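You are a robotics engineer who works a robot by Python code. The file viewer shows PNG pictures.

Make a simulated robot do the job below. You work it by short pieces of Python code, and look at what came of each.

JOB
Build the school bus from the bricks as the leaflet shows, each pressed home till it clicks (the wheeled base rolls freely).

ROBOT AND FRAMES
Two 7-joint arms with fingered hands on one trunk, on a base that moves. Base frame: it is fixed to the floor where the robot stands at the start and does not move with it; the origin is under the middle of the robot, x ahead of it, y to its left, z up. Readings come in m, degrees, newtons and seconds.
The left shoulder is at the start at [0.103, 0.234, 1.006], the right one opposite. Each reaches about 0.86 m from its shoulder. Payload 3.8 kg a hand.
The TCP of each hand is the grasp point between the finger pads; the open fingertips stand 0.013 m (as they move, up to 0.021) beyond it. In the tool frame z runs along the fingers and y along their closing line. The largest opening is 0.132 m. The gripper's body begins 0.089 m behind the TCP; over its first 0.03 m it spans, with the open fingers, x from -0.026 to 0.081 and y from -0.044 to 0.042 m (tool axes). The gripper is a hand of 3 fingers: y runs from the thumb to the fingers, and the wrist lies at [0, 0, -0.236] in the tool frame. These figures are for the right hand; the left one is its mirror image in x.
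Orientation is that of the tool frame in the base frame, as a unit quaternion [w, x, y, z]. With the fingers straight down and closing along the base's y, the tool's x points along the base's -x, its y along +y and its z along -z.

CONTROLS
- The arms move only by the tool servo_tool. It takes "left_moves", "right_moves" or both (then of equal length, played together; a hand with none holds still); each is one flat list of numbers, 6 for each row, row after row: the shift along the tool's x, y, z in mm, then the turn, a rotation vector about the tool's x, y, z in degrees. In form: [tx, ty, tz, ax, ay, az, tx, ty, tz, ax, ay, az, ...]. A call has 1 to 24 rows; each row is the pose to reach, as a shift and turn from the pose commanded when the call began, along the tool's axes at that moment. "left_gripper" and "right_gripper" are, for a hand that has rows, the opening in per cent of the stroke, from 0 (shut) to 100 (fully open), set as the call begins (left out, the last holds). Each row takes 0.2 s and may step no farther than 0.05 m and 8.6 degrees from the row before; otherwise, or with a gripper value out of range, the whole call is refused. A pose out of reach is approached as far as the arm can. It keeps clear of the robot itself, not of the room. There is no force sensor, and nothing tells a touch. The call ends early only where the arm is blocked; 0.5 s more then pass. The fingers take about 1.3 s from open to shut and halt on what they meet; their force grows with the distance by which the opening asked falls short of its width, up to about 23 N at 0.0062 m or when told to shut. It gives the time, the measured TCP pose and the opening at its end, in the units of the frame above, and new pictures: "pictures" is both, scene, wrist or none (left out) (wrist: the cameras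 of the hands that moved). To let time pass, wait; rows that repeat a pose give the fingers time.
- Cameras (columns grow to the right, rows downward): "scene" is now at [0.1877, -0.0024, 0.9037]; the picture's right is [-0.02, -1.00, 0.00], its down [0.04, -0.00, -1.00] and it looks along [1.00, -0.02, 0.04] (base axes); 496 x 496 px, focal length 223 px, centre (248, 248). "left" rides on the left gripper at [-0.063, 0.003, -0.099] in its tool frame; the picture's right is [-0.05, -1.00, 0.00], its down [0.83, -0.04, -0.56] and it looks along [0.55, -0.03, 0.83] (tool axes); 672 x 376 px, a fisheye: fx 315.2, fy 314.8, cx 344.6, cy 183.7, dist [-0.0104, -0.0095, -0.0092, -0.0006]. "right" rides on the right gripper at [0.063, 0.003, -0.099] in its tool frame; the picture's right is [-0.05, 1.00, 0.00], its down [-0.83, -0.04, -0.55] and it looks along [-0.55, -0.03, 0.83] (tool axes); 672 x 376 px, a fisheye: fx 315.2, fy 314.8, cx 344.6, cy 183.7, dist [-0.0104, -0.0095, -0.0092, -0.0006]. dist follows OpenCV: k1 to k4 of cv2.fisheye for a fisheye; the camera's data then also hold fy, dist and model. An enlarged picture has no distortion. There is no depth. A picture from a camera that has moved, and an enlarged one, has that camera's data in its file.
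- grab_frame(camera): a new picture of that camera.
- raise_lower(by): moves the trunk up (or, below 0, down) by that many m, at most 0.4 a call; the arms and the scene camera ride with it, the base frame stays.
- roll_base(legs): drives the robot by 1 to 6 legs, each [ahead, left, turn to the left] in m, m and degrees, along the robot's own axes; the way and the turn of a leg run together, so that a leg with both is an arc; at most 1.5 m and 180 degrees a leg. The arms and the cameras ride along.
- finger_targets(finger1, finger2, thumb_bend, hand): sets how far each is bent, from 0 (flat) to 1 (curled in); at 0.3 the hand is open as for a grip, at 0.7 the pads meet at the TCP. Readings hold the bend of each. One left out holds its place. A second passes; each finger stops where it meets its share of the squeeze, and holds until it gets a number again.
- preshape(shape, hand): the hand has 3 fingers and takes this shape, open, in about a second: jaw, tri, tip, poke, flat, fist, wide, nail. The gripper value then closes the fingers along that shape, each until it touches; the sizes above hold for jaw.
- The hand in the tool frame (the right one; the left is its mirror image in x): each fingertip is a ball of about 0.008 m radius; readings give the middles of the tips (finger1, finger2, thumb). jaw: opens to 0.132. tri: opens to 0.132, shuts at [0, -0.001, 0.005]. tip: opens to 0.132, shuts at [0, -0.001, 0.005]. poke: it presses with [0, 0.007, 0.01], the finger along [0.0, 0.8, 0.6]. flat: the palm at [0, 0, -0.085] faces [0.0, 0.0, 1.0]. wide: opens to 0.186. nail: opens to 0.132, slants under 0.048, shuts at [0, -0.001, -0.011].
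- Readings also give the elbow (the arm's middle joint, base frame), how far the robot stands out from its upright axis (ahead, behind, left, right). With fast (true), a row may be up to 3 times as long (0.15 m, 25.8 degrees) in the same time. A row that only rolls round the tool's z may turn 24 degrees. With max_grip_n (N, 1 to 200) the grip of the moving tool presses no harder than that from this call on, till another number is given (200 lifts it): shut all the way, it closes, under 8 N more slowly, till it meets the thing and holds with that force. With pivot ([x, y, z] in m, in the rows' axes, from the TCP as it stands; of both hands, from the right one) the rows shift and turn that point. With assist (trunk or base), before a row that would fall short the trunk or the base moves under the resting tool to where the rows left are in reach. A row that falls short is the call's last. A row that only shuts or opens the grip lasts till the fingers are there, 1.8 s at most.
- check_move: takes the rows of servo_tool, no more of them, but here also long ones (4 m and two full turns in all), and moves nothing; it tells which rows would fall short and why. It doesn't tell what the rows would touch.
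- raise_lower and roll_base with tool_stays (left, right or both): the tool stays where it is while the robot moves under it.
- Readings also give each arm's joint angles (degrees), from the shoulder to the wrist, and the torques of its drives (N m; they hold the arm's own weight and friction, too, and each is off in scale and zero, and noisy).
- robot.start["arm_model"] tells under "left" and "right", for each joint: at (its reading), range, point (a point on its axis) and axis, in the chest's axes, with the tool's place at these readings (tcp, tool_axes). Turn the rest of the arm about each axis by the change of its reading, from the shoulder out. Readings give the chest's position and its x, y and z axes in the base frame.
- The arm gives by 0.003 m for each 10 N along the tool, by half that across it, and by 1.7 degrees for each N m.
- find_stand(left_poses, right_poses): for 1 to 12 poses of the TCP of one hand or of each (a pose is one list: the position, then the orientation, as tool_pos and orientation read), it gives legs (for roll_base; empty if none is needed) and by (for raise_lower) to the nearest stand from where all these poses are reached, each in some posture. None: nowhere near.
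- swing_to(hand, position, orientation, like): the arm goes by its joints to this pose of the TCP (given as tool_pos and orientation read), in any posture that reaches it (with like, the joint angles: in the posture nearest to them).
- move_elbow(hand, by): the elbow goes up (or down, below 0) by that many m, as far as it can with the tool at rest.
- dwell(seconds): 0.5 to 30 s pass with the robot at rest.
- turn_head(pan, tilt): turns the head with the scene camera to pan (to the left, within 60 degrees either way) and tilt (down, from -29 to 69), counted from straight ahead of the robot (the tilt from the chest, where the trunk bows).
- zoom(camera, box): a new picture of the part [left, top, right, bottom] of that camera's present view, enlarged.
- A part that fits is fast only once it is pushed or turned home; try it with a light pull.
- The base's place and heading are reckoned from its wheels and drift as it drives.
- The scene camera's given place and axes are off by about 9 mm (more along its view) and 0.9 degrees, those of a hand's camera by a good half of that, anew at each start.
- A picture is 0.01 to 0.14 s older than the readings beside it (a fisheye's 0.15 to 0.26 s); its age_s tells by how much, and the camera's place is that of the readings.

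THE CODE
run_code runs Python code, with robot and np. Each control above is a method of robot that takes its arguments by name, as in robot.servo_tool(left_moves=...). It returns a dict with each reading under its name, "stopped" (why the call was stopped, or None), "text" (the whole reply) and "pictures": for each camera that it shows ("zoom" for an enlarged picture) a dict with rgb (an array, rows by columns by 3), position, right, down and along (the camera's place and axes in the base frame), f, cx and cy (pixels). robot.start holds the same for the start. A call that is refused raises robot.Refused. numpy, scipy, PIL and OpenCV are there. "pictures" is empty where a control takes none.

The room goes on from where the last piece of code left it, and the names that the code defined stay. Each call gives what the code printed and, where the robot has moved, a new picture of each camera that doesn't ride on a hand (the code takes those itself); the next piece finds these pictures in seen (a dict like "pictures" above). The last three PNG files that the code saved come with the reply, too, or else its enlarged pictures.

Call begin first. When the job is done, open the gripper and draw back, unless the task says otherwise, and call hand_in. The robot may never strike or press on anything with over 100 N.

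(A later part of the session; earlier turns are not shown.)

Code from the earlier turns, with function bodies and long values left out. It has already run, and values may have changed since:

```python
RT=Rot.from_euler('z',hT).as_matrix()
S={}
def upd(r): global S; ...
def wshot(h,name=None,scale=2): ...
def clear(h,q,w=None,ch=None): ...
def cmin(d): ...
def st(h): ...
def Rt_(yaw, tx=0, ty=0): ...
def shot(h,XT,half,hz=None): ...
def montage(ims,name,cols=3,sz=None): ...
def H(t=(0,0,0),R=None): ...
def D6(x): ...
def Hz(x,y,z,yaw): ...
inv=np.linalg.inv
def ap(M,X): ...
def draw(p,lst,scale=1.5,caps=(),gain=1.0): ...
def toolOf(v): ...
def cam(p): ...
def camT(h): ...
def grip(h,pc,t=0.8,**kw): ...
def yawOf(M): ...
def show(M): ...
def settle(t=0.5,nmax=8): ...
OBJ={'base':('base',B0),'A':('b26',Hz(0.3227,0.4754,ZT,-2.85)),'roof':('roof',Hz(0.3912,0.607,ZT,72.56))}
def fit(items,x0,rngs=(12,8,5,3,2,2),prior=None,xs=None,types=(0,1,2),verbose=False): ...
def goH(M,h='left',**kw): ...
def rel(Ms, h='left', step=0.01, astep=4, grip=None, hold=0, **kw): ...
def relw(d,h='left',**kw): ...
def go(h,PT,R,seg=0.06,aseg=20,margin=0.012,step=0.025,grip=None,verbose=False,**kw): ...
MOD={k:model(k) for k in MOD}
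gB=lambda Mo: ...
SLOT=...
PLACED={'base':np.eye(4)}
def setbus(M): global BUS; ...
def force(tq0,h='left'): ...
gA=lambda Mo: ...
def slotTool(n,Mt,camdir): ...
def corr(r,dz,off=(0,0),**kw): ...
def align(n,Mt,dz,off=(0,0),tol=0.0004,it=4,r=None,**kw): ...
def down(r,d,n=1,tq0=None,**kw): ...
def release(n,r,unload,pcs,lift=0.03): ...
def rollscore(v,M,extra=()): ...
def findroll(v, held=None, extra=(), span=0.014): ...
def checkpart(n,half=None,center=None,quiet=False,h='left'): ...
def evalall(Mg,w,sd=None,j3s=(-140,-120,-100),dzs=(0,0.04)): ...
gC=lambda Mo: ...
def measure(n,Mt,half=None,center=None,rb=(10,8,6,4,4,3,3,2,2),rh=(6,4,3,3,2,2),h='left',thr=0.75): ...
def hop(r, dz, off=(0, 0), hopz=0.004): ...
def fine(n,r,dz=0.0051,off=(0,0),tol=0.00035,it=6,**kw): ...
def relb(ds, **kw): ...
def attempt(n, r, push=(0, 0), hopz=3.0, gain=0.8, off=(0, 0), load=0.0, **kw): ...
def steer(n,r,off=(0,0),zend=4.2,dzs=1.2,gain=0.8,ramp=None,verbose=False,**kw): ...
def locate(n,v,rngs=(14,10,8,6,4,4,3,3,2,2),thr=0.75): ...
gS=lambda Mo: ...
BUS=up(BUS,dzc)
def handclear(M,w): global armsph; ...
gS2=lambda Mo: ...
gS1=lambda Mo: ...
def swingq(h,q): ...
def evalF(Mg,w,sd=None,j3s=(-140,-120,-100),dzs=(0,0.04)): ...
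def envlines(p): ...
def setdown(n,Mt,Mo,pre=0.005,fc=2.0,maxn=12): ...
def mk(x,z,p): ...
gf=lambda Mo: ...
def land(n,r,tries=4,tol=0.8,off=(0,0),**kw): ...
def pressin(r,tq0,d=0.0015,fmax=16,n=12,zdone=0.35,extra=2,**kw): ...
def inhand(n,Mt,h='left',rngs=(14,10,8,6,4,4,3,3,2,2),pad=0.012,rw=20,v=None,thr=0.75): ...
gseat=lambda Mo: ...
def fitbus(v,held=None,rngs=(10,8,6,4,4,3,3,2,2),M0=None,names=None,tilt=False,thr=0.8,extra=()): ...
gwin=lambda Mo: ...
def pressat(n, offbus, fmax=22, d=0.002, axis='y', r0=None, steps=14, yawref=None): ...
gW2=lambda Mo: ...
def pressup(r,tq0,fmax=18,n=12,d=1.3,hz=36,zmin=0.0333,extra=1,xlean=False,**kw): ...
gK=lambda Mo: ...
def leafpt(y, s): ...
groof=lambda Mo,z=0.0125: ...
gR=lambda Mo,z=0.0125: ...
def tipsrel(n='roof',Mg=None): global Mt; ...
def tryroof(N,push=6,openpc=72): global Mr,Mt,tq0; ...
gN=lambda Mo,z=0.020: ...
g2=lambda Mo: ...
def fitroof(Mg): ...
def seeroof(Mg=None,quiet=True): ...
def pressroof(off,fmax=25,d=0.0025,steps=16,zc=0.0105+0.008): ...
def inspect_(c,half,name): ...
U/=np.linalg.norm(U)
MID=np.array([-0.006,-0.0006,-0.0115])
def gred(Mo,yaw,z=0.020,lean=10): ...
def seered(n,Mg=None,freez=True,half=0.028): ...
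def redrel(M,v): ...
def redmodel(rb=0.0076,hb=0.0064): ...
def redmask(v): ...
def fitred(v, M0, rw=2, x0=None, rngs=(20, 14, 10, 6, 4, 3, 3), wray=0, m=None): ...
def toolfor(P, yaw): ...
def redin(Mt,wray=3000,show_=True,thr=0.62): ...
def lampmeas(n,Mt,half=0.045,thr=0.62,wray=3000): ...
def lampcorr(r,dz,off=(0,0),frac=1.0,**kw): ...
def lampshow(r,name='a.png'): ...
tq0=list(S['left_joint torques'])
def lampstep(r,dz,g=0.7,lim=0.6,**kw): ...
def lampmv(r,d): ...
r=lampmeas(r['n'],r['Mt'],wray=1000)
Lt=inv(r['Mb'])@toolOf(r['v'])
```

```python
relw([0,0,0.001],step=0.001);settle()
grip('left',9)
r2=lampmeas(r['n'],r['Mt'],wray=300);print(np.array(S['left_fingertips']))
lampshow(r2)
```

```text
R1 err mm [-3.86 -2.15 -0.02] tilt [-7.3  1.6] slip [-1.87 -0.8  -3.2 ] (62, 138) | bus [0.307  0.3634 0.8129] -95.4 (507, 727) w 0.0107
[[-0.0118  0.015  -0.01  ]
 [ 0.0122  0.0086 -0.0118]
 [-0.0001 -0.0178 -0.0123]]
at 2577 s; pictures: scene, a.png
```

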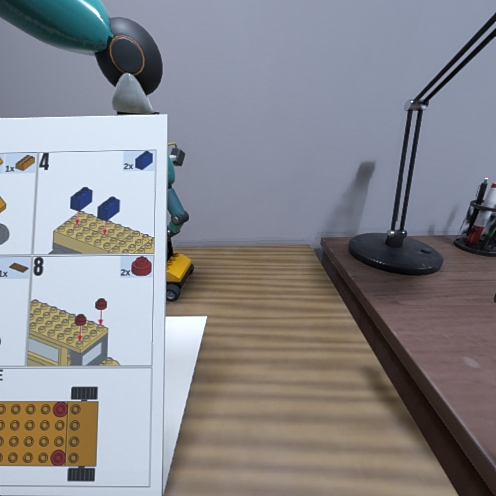

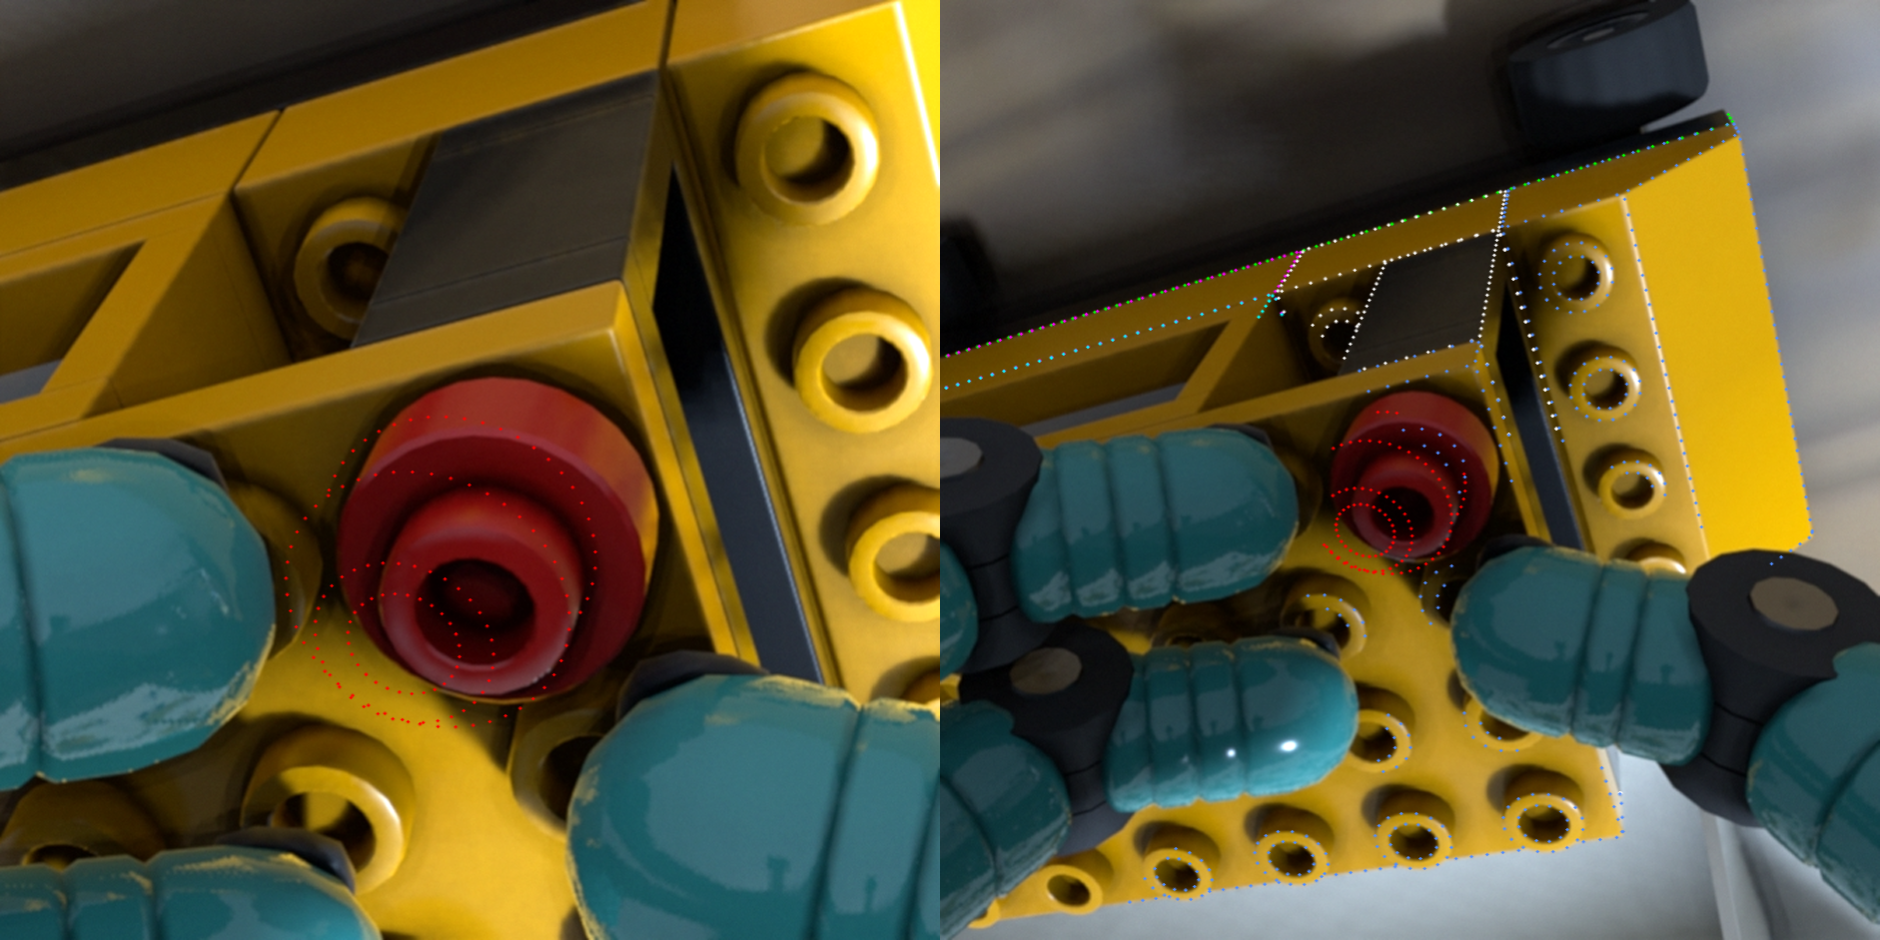

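```python
relw([0,0,0.012],step=0.002);relw([0,0,0.010],step=0.004);settle()
def seelamp(n,z0=0.002,show_=True,name='a.png',half=0.045):
    v=redmask(shot('left',ap(BUS,SLOT[n][None,:3,3]*[0.8,0.6,1])[0],half,0.016))
    pl=PLACED.pop(n,None)
    Mb,qb=fitbus(v,(MOD['red'],inv(cam(v))@BUS@H(SLOT[n][:3,3]+[0,0,z0])),thr=0.64);setbus(Hz(Mb[0,3],Mb[1,3],BUS[2,3],yawOf(Mb)))
    vh=redmask(shot('left',ap(Mb,SLOT[n][None,:3,3]+[0,0,0.004])[0],0.018,0.008));Ci=inv(cam(vh));bst=None
    # on the stud's axis: height and lean only
    fn=lambda x:Ci@Mb@H(SLOT[n][:3,3])@D6([0,0,x[0],x[1],x[2],0])
    for z in(0,0.001,0.002,0.003):
        x,q=fit([(vh,MOD['red'],fn,None,())],[z,0,0],rngs=(14,10,6,4,3,3),prior=lambda x:x[1:]*2,xs=[.001,.01,.01])
        if bst is None or q[0][0]>bst[1][0]: bst=(x,q[0])
    x,q=bst;print(n,'height mm',round(x[0]*1000,2),'lean',np.degrees(x[1:]).round(1),q,'| bus',Mb[:3,3].round(4),round(yawOf(Mb),2),qb)
    if show_: montage([np.clip(vh['rgb']*1.6,0,255).astype(np.uint8),draw(vh,[(MOD['red'],fn(x))],1.4,gain=1.6)],name,2,940)
    if pl is not None: PLACED[n]=pl
    return dict(v=v,vh=vh,Mb=Mb,x=x)
s=seelamp('R1')
```

```text
R1 height mm 1.81 lean [-0.2 -3.3] (73, 138) | bus [0.3074 0.3631 0.8122] -95.49 (537, 741)
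at 2581 s; pictures: scene, a.png
```

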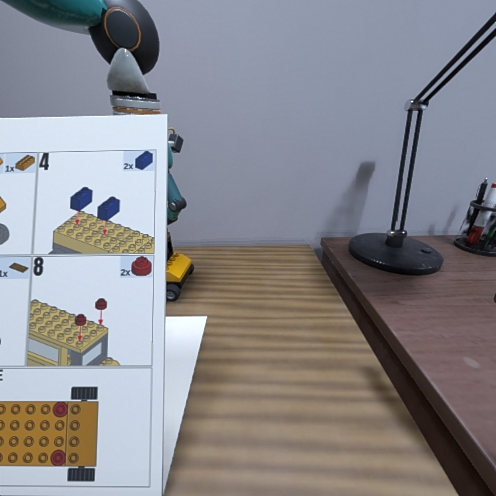

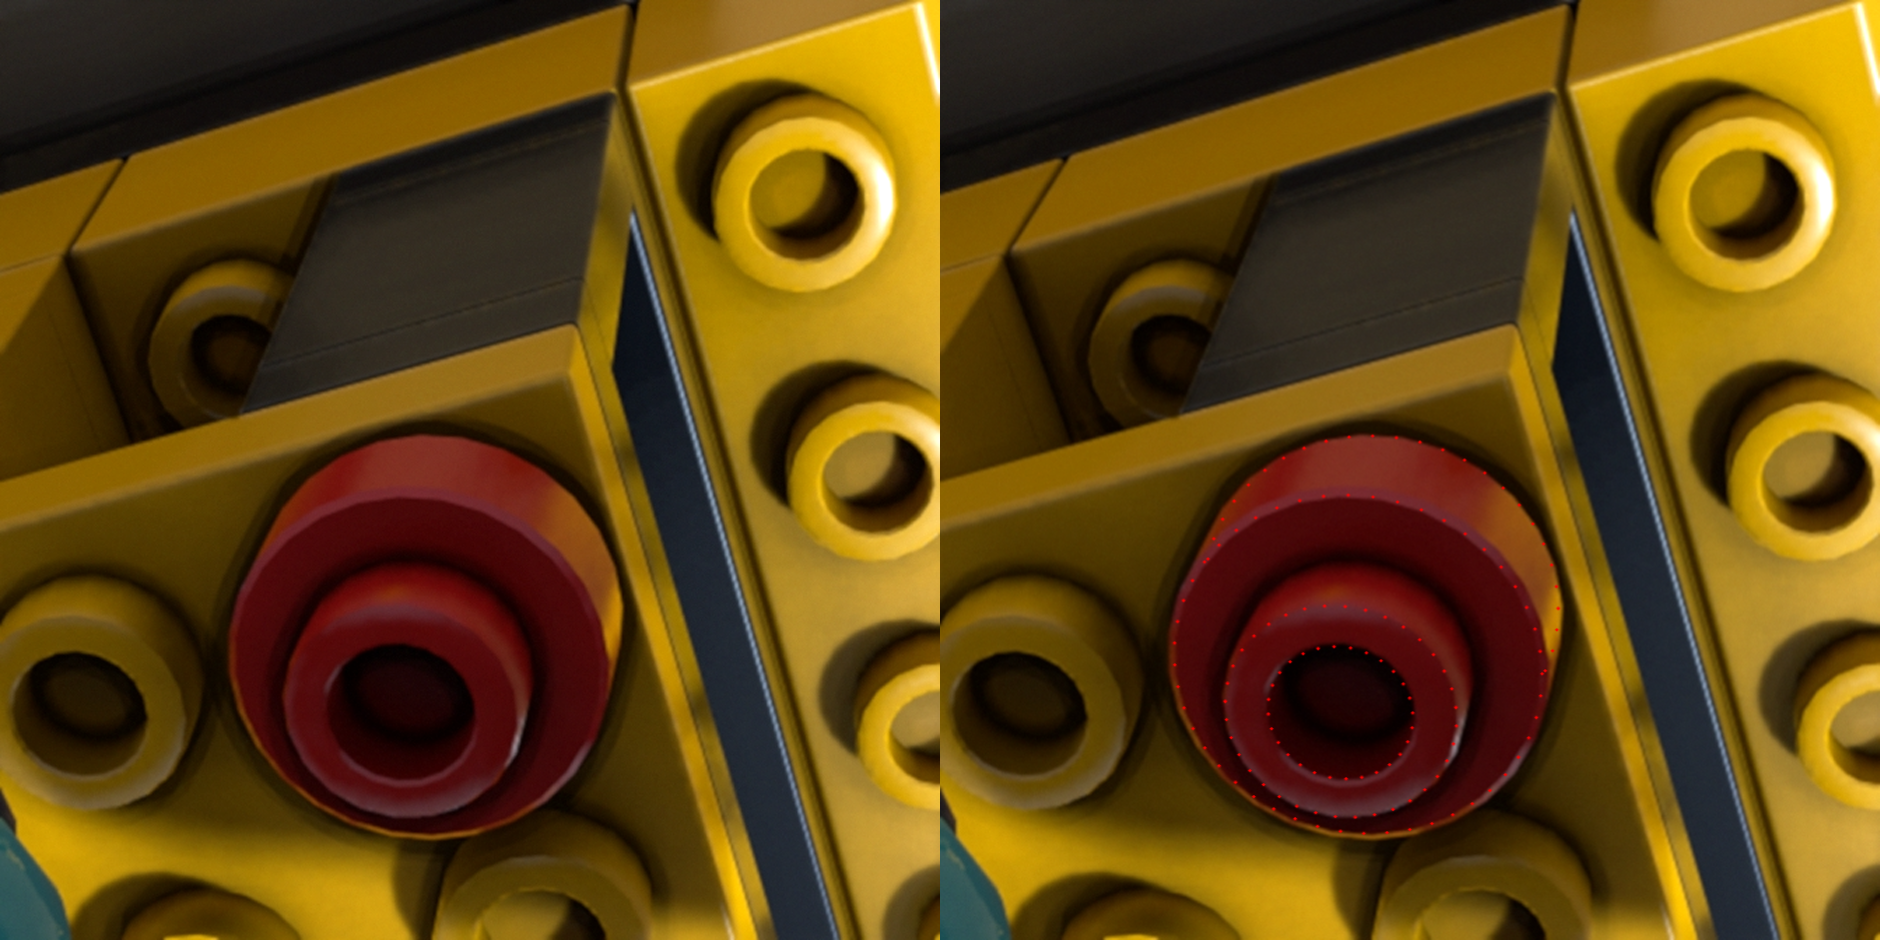

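```python
OBJ['R1']=('red',BUS@H(SLOT['R1'][:3,3]+[0,0,0.0018]))
print(cmin(clear('left',S['left_joint angles'],0.132)))
relw([0,0,0.022],step=0.008);settle()
upd(robot.preshape(shape='jaw',hand='left'));grip('left',0,max_grip_n=200)
print(S['left_fingertips'],S['left_width'])
def thumbpose(n,yaw,dz,Mb=None):
    Mb=BUS if Mb is None else Mb
    th=np.array([0,-0.0088,0.0042]);T=np.eye(4);T[:3,:3]=RT.T@Rt_(yaw)
    T[:3,3]=ap(Mb,SLOT[n][None,:3,3])[0]+[0,0,0.0105+0.0075+dz]-T[:3,:3]@th;return T
print(goH(thumbpose('R1',-27,0.018),step=0.008,astep=3));settle();st('left')
s=seelamp('R1',show_=False)
Lt=inv(s['Mb'])@toolOf(s['v']);print(((ap(Lt,np.array(S['left_fingertips']))-SLOT['R1'][:3,3])*1000).round(1))
montage([np.clip(s['v']['rgb']*1.5,0,255).astype(np.uint8),np.clip(s['vh']['rgb']*1.5,0,255).astype(np.uint8)],'a.png',2,900)
```

```text
('leaf', 0.073)
[[-0.0131, -0.0002, 0.0029], [0.0118, -0.0003, 0.0025], [0.0, -0.0035, 0.001]] 0.0
True
left T [0.3308 0.3286 0.9157] z [ 0.  0. -1.] yaw -26.8 elb [0.163 0.552 1.261] w 0.0 q [113.6, 74.3, -109.6, 95.7, 107.2, -67.0, 121.8] ('back', 0.068)
R1 height mm 1.97 lean [ 1.  -1.3] (38, 79) | bus [0.3068 0.3635 0.8116] -95.5 (432, 644)
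[[ -2.2  15.6  36.8]
 [-11.2  -7.6  37.2]
 [ -3.9   2.2  38.7]]
at 2592 s; pictures: scene, a.png
```

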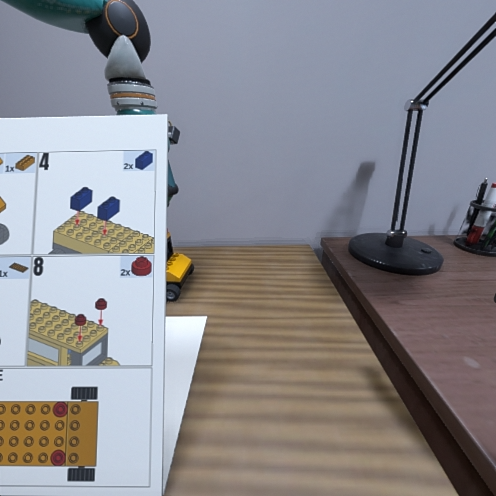

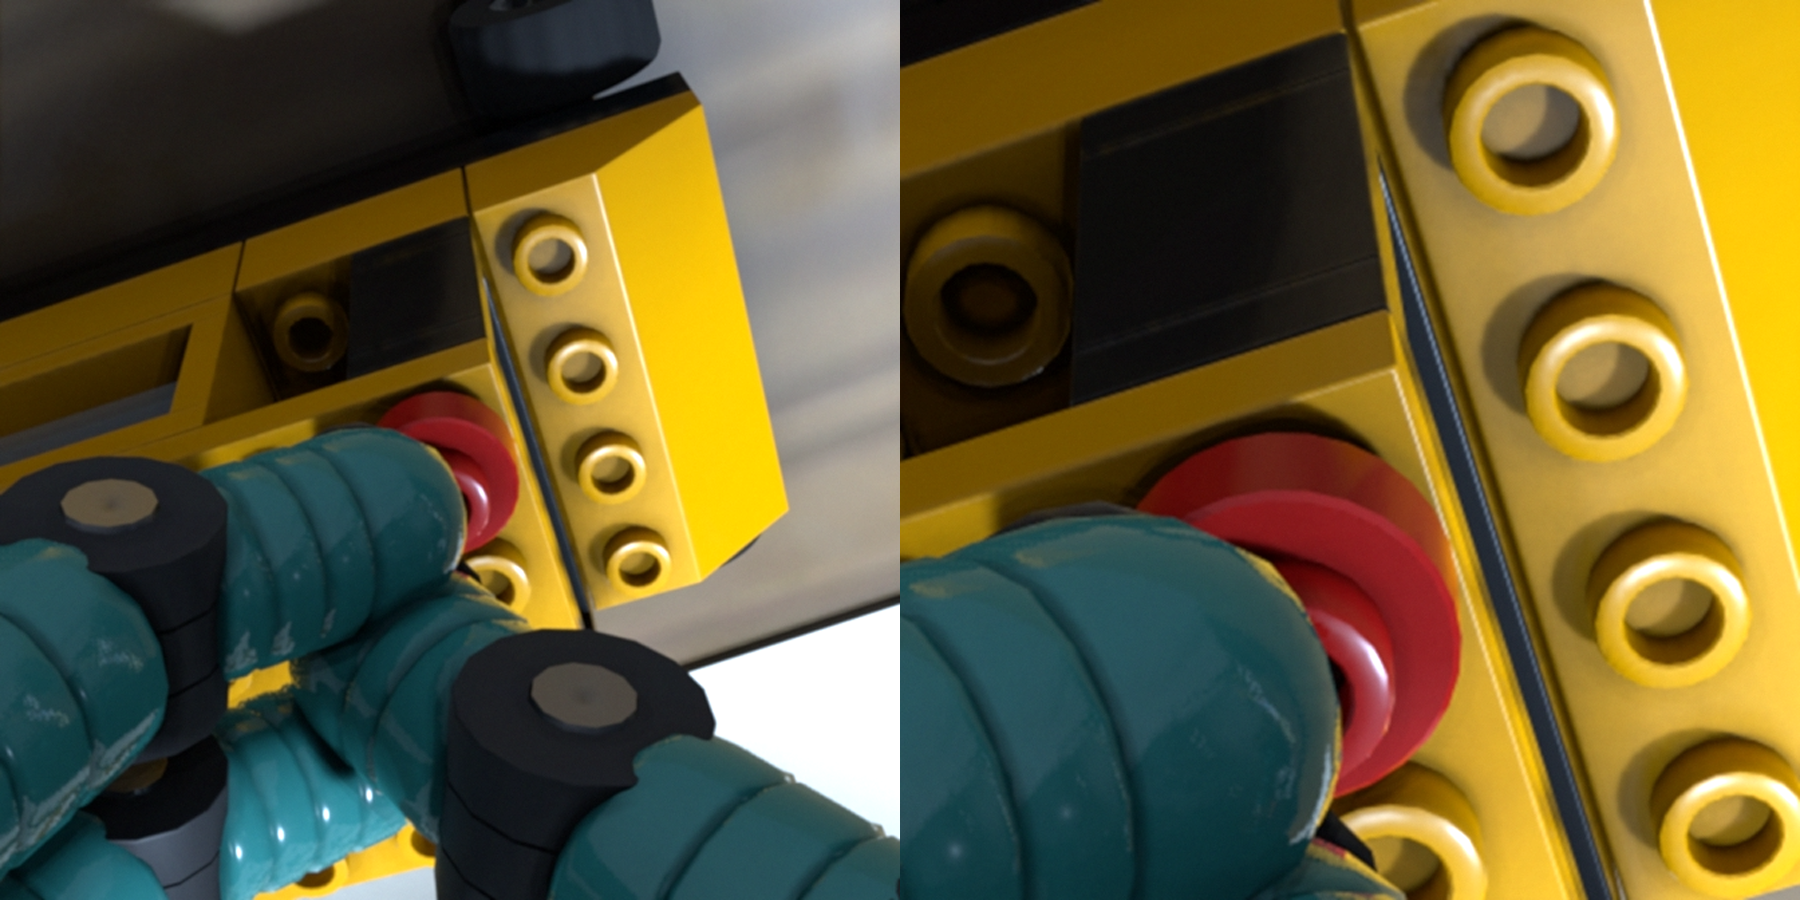

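```python
def tiprel(n):
    v=redmask(shot('left',ap(BUS,SLOT[n][None,:3,3]*[0.8,0.6,1])[0],0.05,0.016))
    Mb,qb=fitbus(v,(MOD['red'],inv(cam(v))@BUS@H(SLOT[n][:3,3]+[0,0,0.001])),thr=0.6);setbus(Hz(Mb[0,3],Mb[1,3],BUS[2,3],yawOf(Mb)))
    Lt=inv(Mb)@toolOf(v);return (ap(Lt,np.array(S['left_fingertips']))-SLOT[n][:3,3])*1000,v,qb
tp=(ap(Lt,np.array(S['left_fingertips']))-SLOT['R1'][:3,3])*1000
relb([[-tp[2,0],-tp[2,1],-4],[-tp[2,0],-tp[2,1],25-tp[2,2]]],step=0.003);settle()
tp,v,qb=tiprel('R1');print(tp.round(1),qb)
relb([[-tp[2,0]*.8,-tp[2,1]*.8,-1.5]],step=0.002);settle();tq0=list(S['left_joint torques'])
tp,v,qb=tiprel('R1');print(tp.round(1),qb);ims=[np.clip(v['rgb']*1.5,0,255).astype(np.uint8)];tot=0
for i in range(12):
    relw([0,0,-0.0015],step=0.0015);settle();F=force(tq0);tot+=1.5;tp,v,qb=tiprel('R1');print(F,tp[2].round(1),tp[:2,2].round(1),BUS[:2,3].round(4),qb)
    if F>4: break
ims.append(np.clip(v['rgb']*1.5,0,255).astype(np.uint8));montage(ims,'a.png',2,900)
```

```text
[[  1.4  13.   22.5]
 [ -7.6 -10.2  22.9]
 [ -0.3  -0.4  24.4]] (401, 590)
[[ 1.1 13.9 21.7]
 [-7.9 -9.3 22.1]
 [-0.6  0.5 23.6]] (391, 591)
2.4 [-0.5 -0.4 23.4] [21.5 21.9] [0.3071 0.3631] (378, 588)
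1.8 [-1.8  0.5 22.5] [20.6 21. ] [0.3069 0.3609] (404, 597)
2.8 [-0.3  0.1 21.3] [19.4 19.8] [0.3067 0.3628] (372, 573)
4.2 [ 0.   0.1 20.9] [19.  19.4] [0.3068 0.3635] (372, 570)
at 2603 s; pictures: scene, a.png
```

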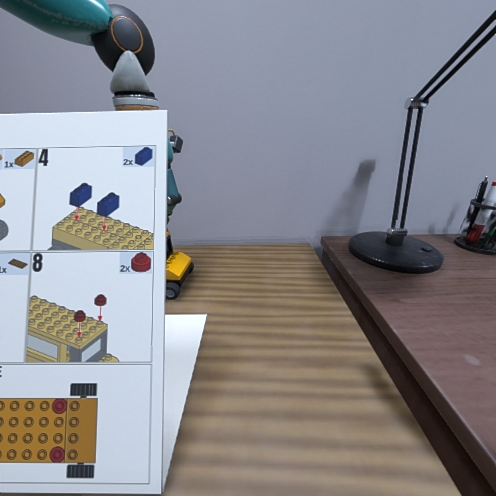

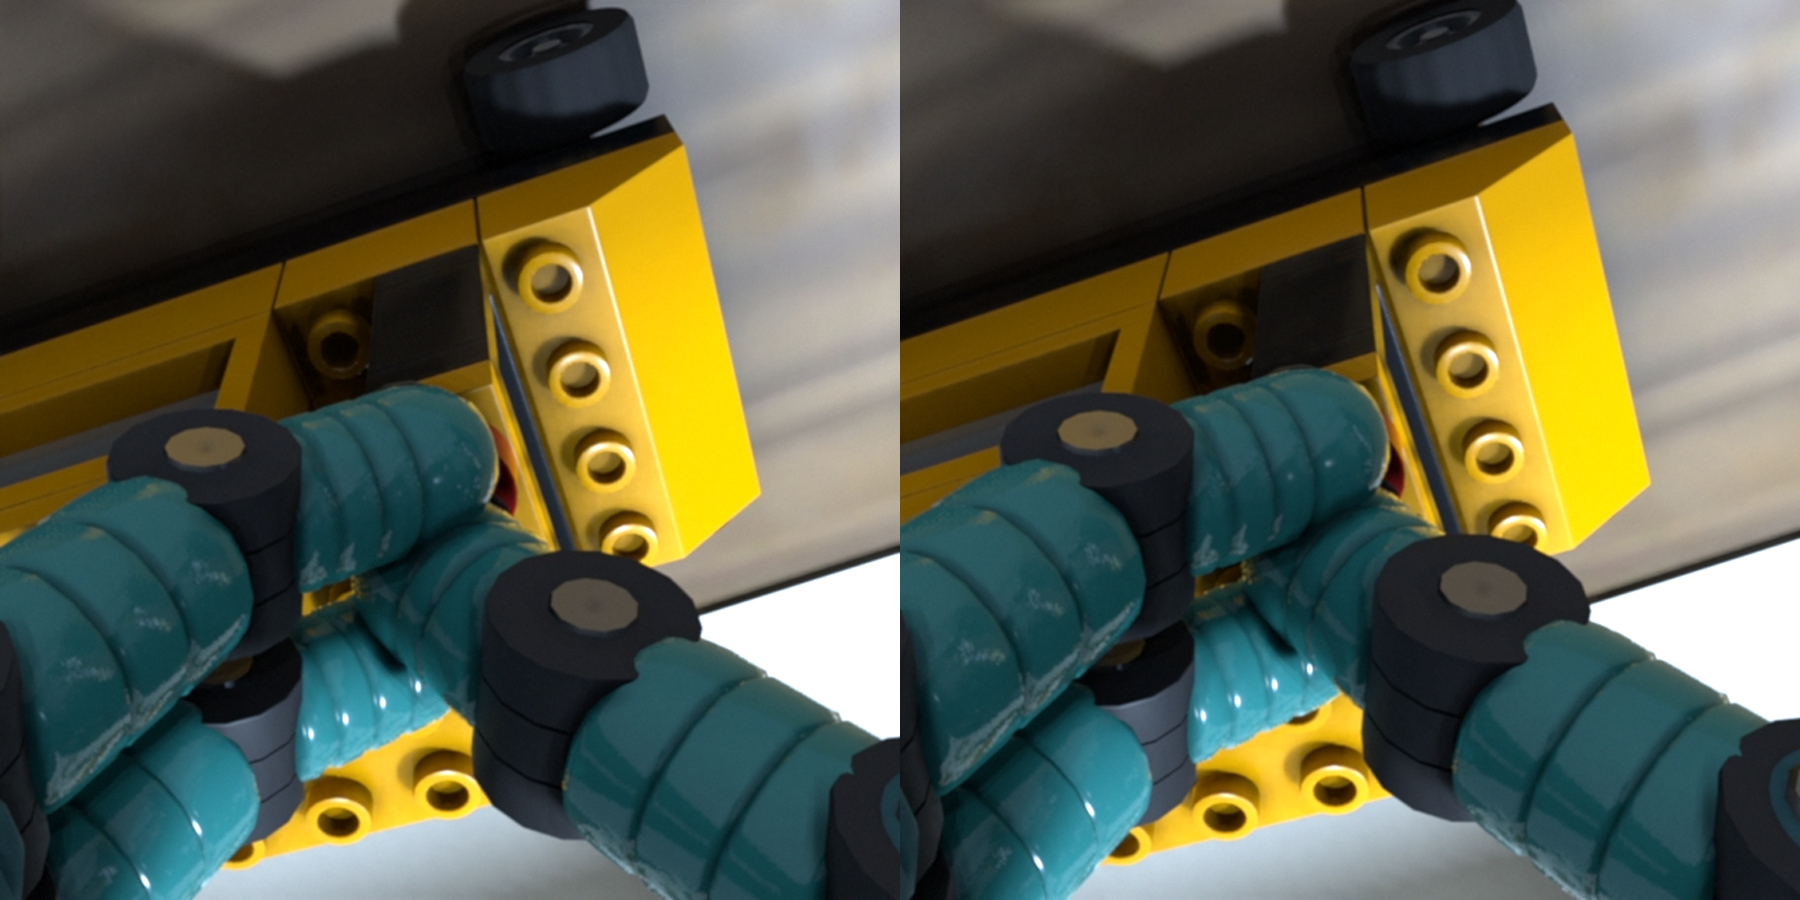

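```python
for i in range(8):
    relw([0,0,-0.0015],step=0.0015);settle();F=force(tq0);tot+=1.5;tp,v,qb=tiprel('R1');print(F,tp[2].round(1),tp[:2,2].round(1),BUS[:2,3].round(4),qb)
    if F>11.5: break
relw([0,0,tot/1000+0.004],step=0.003);settle();relw([0,0,0.012],step=0.005);grip('left',30)
s=seelamp('R1')
```

```text
7.0 [-1.3  0.2 20.1] [18.6 19. ] [0.3082 0.3623] (370, 563)
9.6 [-0.5 -0.2 19.6] [18.2 18.5] [0.3069 0.3626] (392, 541)
11.7 [-0.2  0.1 20.4] [17.7 18. ] [0.3069 0.3632] (373, 530)
R1 height mm -0.29 lean [ 0.6 -0.3] (67, 138) | bus [0.308  0.3665 0.8124] -95.3 (757, 1010)
at 2613 s; pictures: scene, a.png
```

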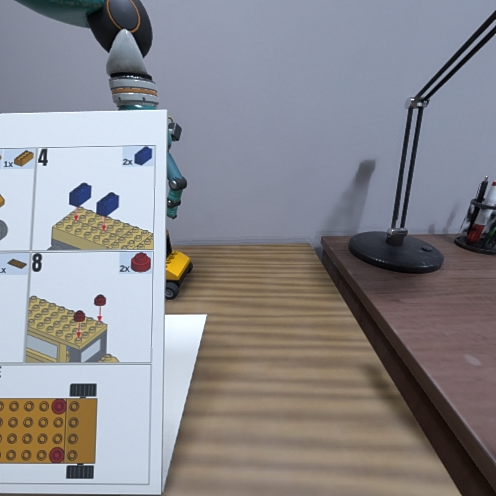

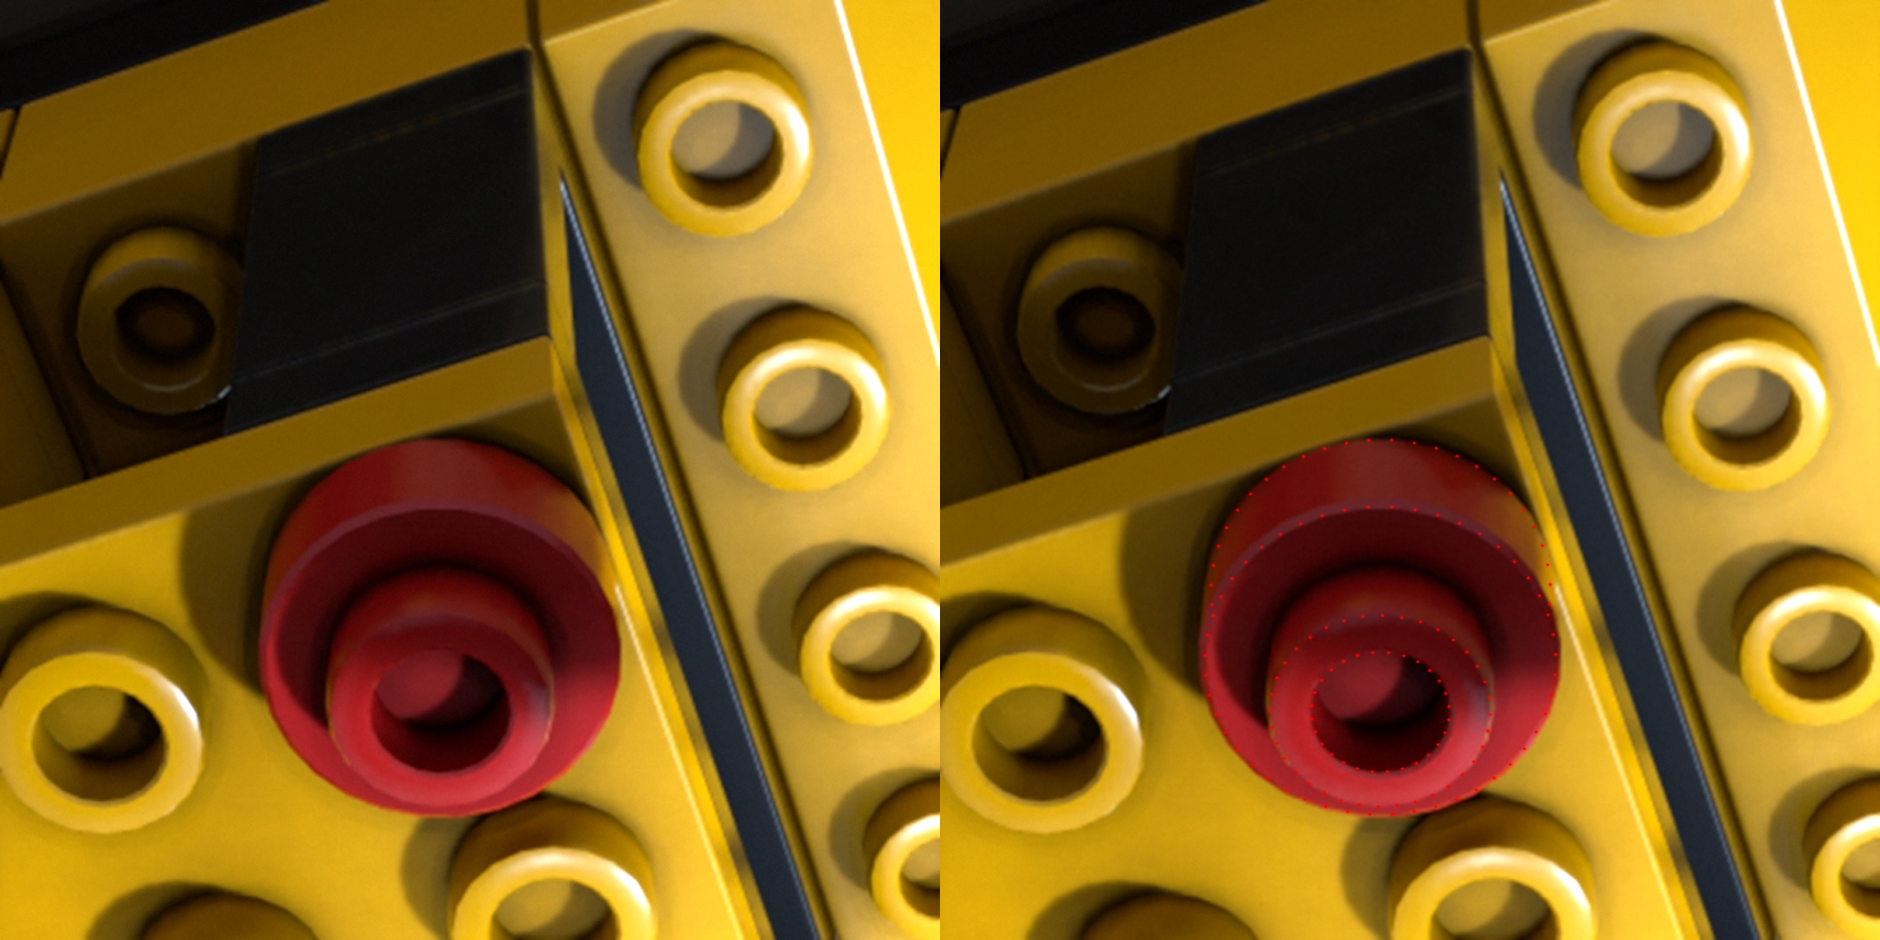

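```python
PLACED['R1']=SLOT['R1'].copy();setbus(BUS)
print(show(OBJ['R1'][1]),show(OBJ['R2'][1]))
relw([0,0,0.035],step=0.01);settle()
upd(robot.preshape(shape='nail',hand='left'));grip('left',14)
print(S['left_fingertips'],S['left_width'])
Mo=OBJ['R2'][1]
print(evalF(gred(Mo,200,0.011,12),0.02))
print(evalF(toolfor(ap(BUS,SLOT['R2'][None,:3,3])[0],-117),0.02))
print(go('left',[0.35,0.42,0.96],Rt_(-95)));st('left')
print(goH(gred(Mo,200,0.13,12)));st('left')
print(goH(gred(Mo,200,0.05,12),step=0.015));settle();st('left')
M,v,q=seered('R2');print(show(M),q,redrel(M,v),clear('left',S['left_joint angles']))
montage([draw(v,[(MOD['red'],inv(cam(v))@M)],1.3,gain=1.5),wshot('left')['rgb'] if False else robot.grab_frame(camera='left')['pictures']['left']['rgb']],'a.png',2)
```

```text
xyz [0.3282 0.3244 0.8757] yaw -95.30 tilt(zaxis) [0. 0.] xyz [0.4276 0.5063 0.7801] yaw -9.73 tilt(zaxis) [0. 0.]
[[-0.0126, 0.0168, -0.0108], [0.0121, 0.0166, -0.0102], [-0.0002, -0.0181, -0.0118]] 0.0178
[(-140, (0.019, 'back'), [105, 71, -140, 71, 133, -31, -52]), (-120, (0.019, 'back'), [95, 76, -120, 72, 115, -38, -44]), (-100, (0.019, 'back'), [83, 79, -100, 72, 103, -45, -40])]
[(-140, (0.05, 'leaf'), [130, 70, -140, 109, 106, -44, 41]), (-120, (0.05, 'leaf'), [117, 77, -120, 110, 97, -56, 44]), (-100, (0.05, 'leaf'), [102, 80, -100, 110, 92, -65, 45])]
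True
left T [0.3498 0.42   0.9631] z [-0.006  0.002 -1.   ] yaw -94.5 elb [0.129 0.608 1.266] w 0.0178 q [111.9, 86.4, -103.7, 92.6, 107.8, -76.3, 41.0] ('back', 0.076)
True
left T [0.4349 0.5095 0.9014] z [ 0.207 -0.029 -0.978] yaw -160.5 elb [0.123 0.625 1.232] w 0.0178 q [100.7, 88.6, -104.1, 80.0, 104.2, -57.8, -39.7] ('back', 0.019)
True
left T [0.4364 0.5067 0.8191] z [ 0.204 -0.036 -0.978] yaw -160.4 elb [0.146 0.608 1.196] w 0.0178 q [91.6, 82.4, -105.6, 75.6, 105.5, -47.3, -40.1] ('back', 0.017)
xyz [0.4249 0.5059 0.7816] yaw -19.26 tilt(zaxis) [0. 0.] (96, 138) (array([-15.9,  -5.3,  24.6]), array([47.5, 51.3, 47.1])) {'back': np.float64(0.017240002079970854), 'left': np.float64(0.09983508056970954), 'frame': np.float64(0.14258600752049772), 'handle': np.float64(0.19026214186438467), 'leaf': np.float64(0.06114070264409619), 'lamp': np.float64(0.44758376654205506), 'table': np.float64(0.10780851012358302)}
at 2634 s; pictures: scene, a.png
```

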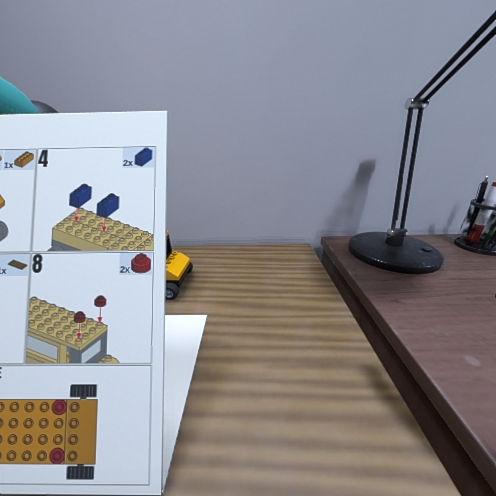

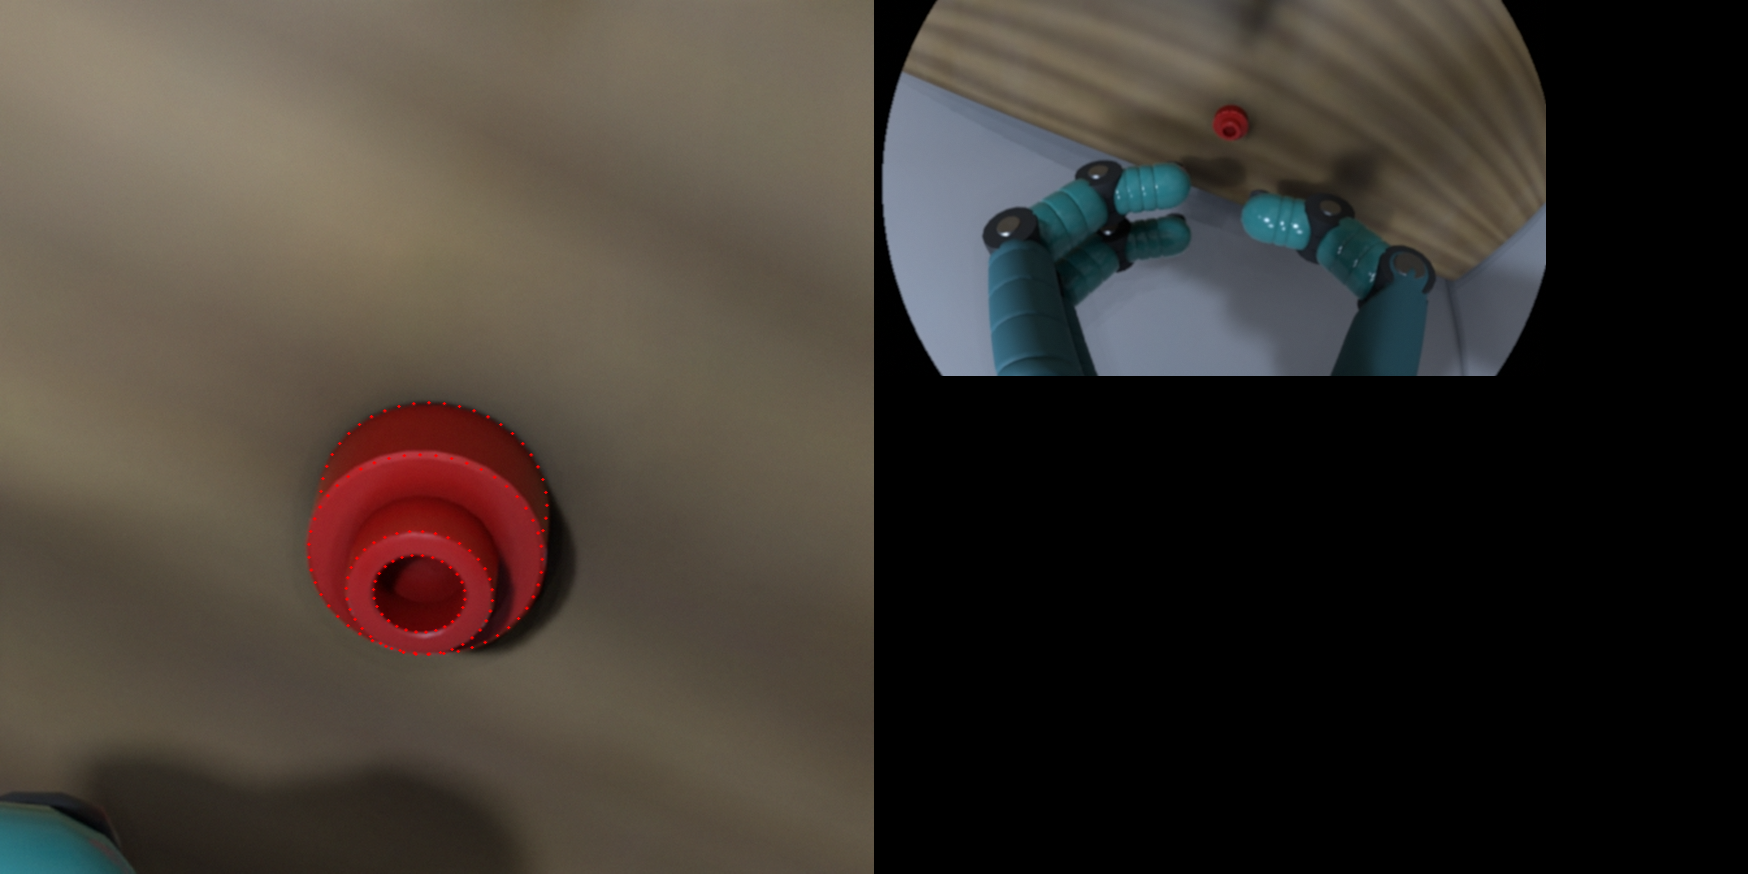

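```python
OBJ['R2']=('red',M)
PERP=np.array([U[1],-U[0],0]);print(PERP)
def redgo(M,v,z,bias=0.0005,**kw):
    T0=toolOf(v);T=T0.copy();T[:3,3]=M[:3,3]+[0,0,z]-T0[:3,:3]@(MID+PERP*bias);rel(inv(T0)@T,**kw);settle()
def redoff(M,v,bias=0.0005):
    return ((ap(toolOf(v),(MID+PERP*bias)[None])[0]-M[:3,3])*1000).round(2)
T0=toolOf(v);Tg=gred(M,200,0.027,12);rel(inv(T0)@Tg,step=0.006);settle()
M,v,q=seered('R2');OBJ['R2']=('red',M);print(show(M),q,redrel(M,v),redoff(M,v))
redgo(M,v,0.017,step=0.003);M,v,q=seered('R2');OBJ['R2']=('red',M);print(show(M),q,redrel(M,v),redoff(M,v))
redgo(M,v,0.013,step=0.002);tq0=list(S['left_joint torques']);M,v,q=seered('R2');OBJ['R2']=('red',M);print(show(M),q,redrel(M,v),redoff(M,v));st('left')
montage([draw(v,[(MOD['red'],inv(cam(v))@M)],1.3,gain=1.5)],'a.png',2)
```

```text
[0.8779 0.4789 0.    ]
xyz [0.4257 0.505  0.7808] yaw -20.24 tilt(zaxis) [0. 0.] (86, 132) (array([-9.5, -2.6,  4.9]), array([26.7, 30.6, 26.6])) [ 1.02 -0.26 26.98]
xyz [0.426  0.5066 0.7806] yaw -19.92 tilt(zaxis) [0. 0.] (89, 130) (array([-5.4, -1.4, -3.6]), array([17.5, 21.4, 17.4])) [-1.42 -0.76 17.84]
xyz [0.426  0.5065 0.7805] yaw -7.54 tilt(zaxis) [0. 0.] (89, 130) (array([-6.5, -0.6, -8.4]), array([12.9, 16.8, 12.8])) [ 0.36  0.19 13.21]
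left T [0.4336 0.5076 0.7834] z [ 0.207 -0.027 -0.978] yaw -160.5 elb [0.15  0.601 1.177] w 0.0178 q [87.5, 79.5, -105.4, 73.6, 104.6, -43.8, -39.4] ('back', 0.02)
at 2640 s; pictures: scene, a.png
```

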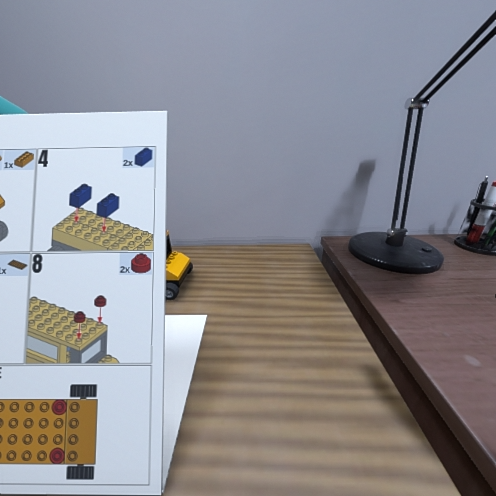

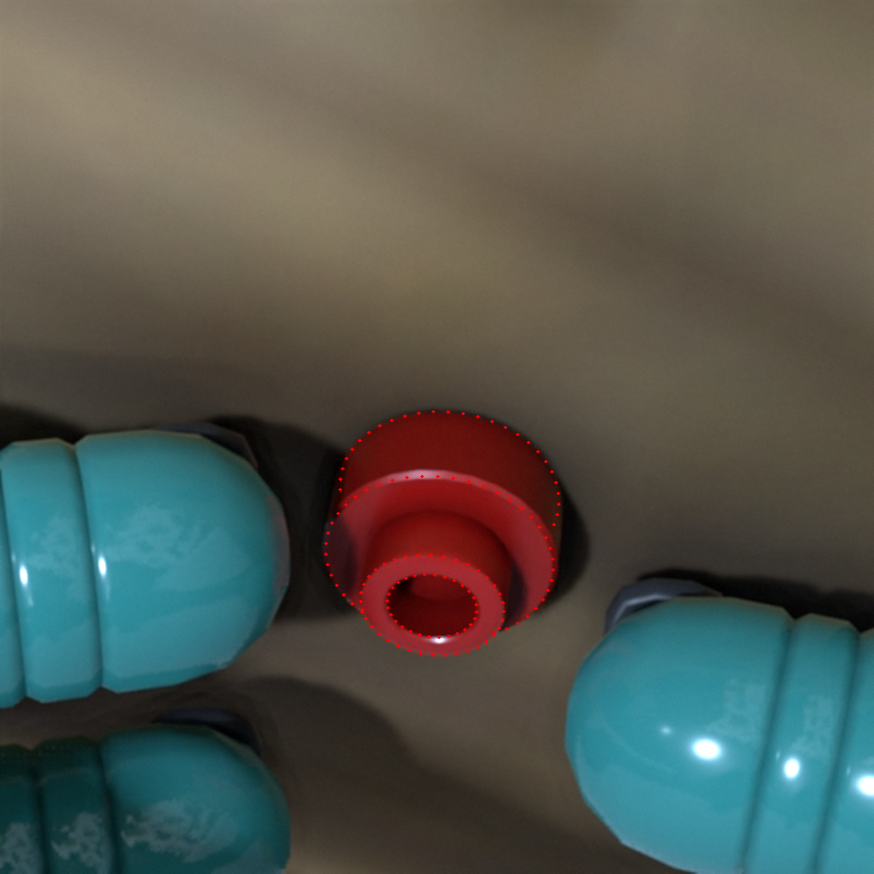

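```python
for i in range(7):
    o=redoff(M,v);c=np.clip(-o[:2]*0.5,-0.5,0.5)/1000
    relw([c[0],c[1],-0.001],step=0.001);settle();F=force(tq0);M,v,q=seered('R2');OBJ['R2']=('red',M);print(F,M[:3,3].round(4),q,redrel(M,v),redoff(M,v))
    if F>2.4 and redoff(M,v)[2]<11.5: break
montage([draw(v,[(MOD['red'],inv(cam(v))@M)],1.3,gain=1.5)],'a.png',2)
```

```text
0.1 [0.4266 0.5053 0.7801] (92, 130) (array([-6.4, -0.6, -9.6]), array([11.7, 15.7, 11.6])) [ 0.46  0.17 12.07]
0.1 [0.4255 0.5057 0.7808] (93, 130) (array([ -6.1,  -1.4, -10.9]), array([10.4, 14.4, 10.3])) [ 0.75 -0.71 10.77]
0.1 [0.4257 0.5056 0.7805] (94, 130) (array([ -5.2,  -0.2, -10.8]), array([10.2, 14.2, 10.1])) [-0.51  0.01 10.56]
0.4 [0.4257 0.5054 0.7813] (90, 130) (array([ -6.4,  -0.4, -13. ]), array([ 8.3, 12.3,  8.2])) [1.05 0.24 8.66]
2.5 [0.4261 0.5061 0.7797] (98, 128) (array([ -5. ,  -0.3, -12.9]), array([ 8.2, 12.1,  8.1])) [-0.26 -0.14  8.53]
at 2649 s; pictures: scene, a.png
```

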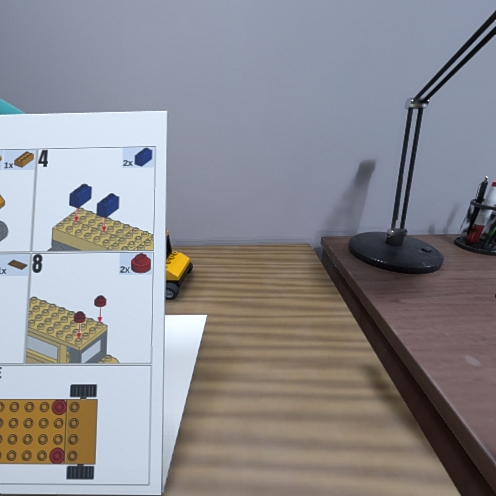

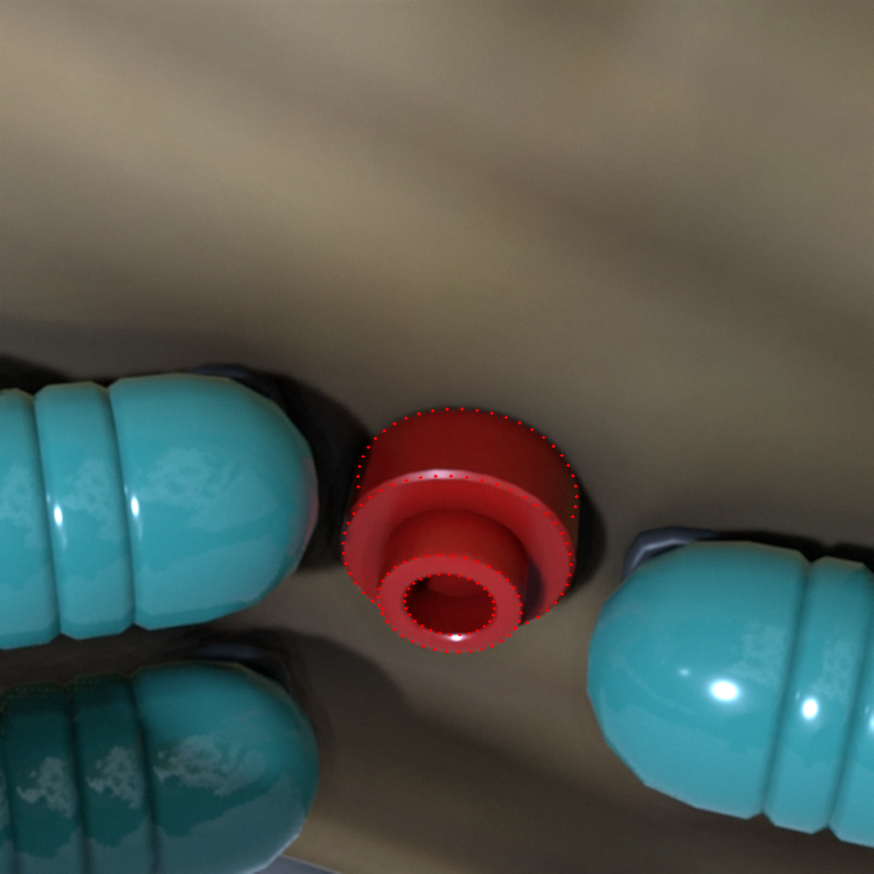

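```python
Mt=inv(toolOf(v))@M
grip('left',0,max_grip_n=5)
Mt,vh,q=redin(Mt);ims=[draw(vh,[(MOD['red'],inv(camT('left'))@Mt)],1.3,gain=1.5)]
print((ap(inv(Mt),np.array(S['left_fingertips']))*1000).round(1),(ap(Mt,np.array([[0,0,0.01]]))*1000).round(1))
relw([0,0,0.010],step=0.0025);settle()
Mt,vh,q=redin(Mt);ims.append(draw(vh,[(MOD['red'],inv(camT('left'))@Mt)],1.3,gain=1.5))
print((ap(inv(Mt),np.array(S['left_fingertips']))*1000).round(1),(ap(Mt,np.array([[0,0,0.01]]))*1000).round(1))
montage(ims,'a.png',2)
```

```text
red in hand (80, 111) d [ 0.04 -0.18  0.6 ] [0.3 0.5] xyz [0.4247 0.5056 0.7811] yaw 9.27 tilt(zaxis) [0.33 0.03] [[-0.0119, 0.0135, -0.0108], [0.0127, 0.0065, -0.0129], [-0.0001, -0.0141, -0.0114]]
[[ -3.9 -14.7   7.4]
 [ 18.2  -3.   13.5]
 [  2.5  14.6   7.5]] [[ -4.9   0.  -13.4]]
red in hand (82, 111) d [ 0.43 -0.35 -0.65] [-0.1 -0. ] xyz [0.426  0.5058 0.7903] yaw 9.40 tilt(zaxis) [ 0.38 -0.07] [[-0.0119, 0.0135, -0.0108], [0.0118, 0.0059, -0.0108], [-0.0001, -0.0141, -0.0114]]
[[ -4.3 -14.4   8.1]
 [ 17.2  -2.4  11.8]
 [  2.1  14.9   8.2]] [[ -4.6   0.3 -12.7]]
at 2654 s; pictures: scene, a.png
```

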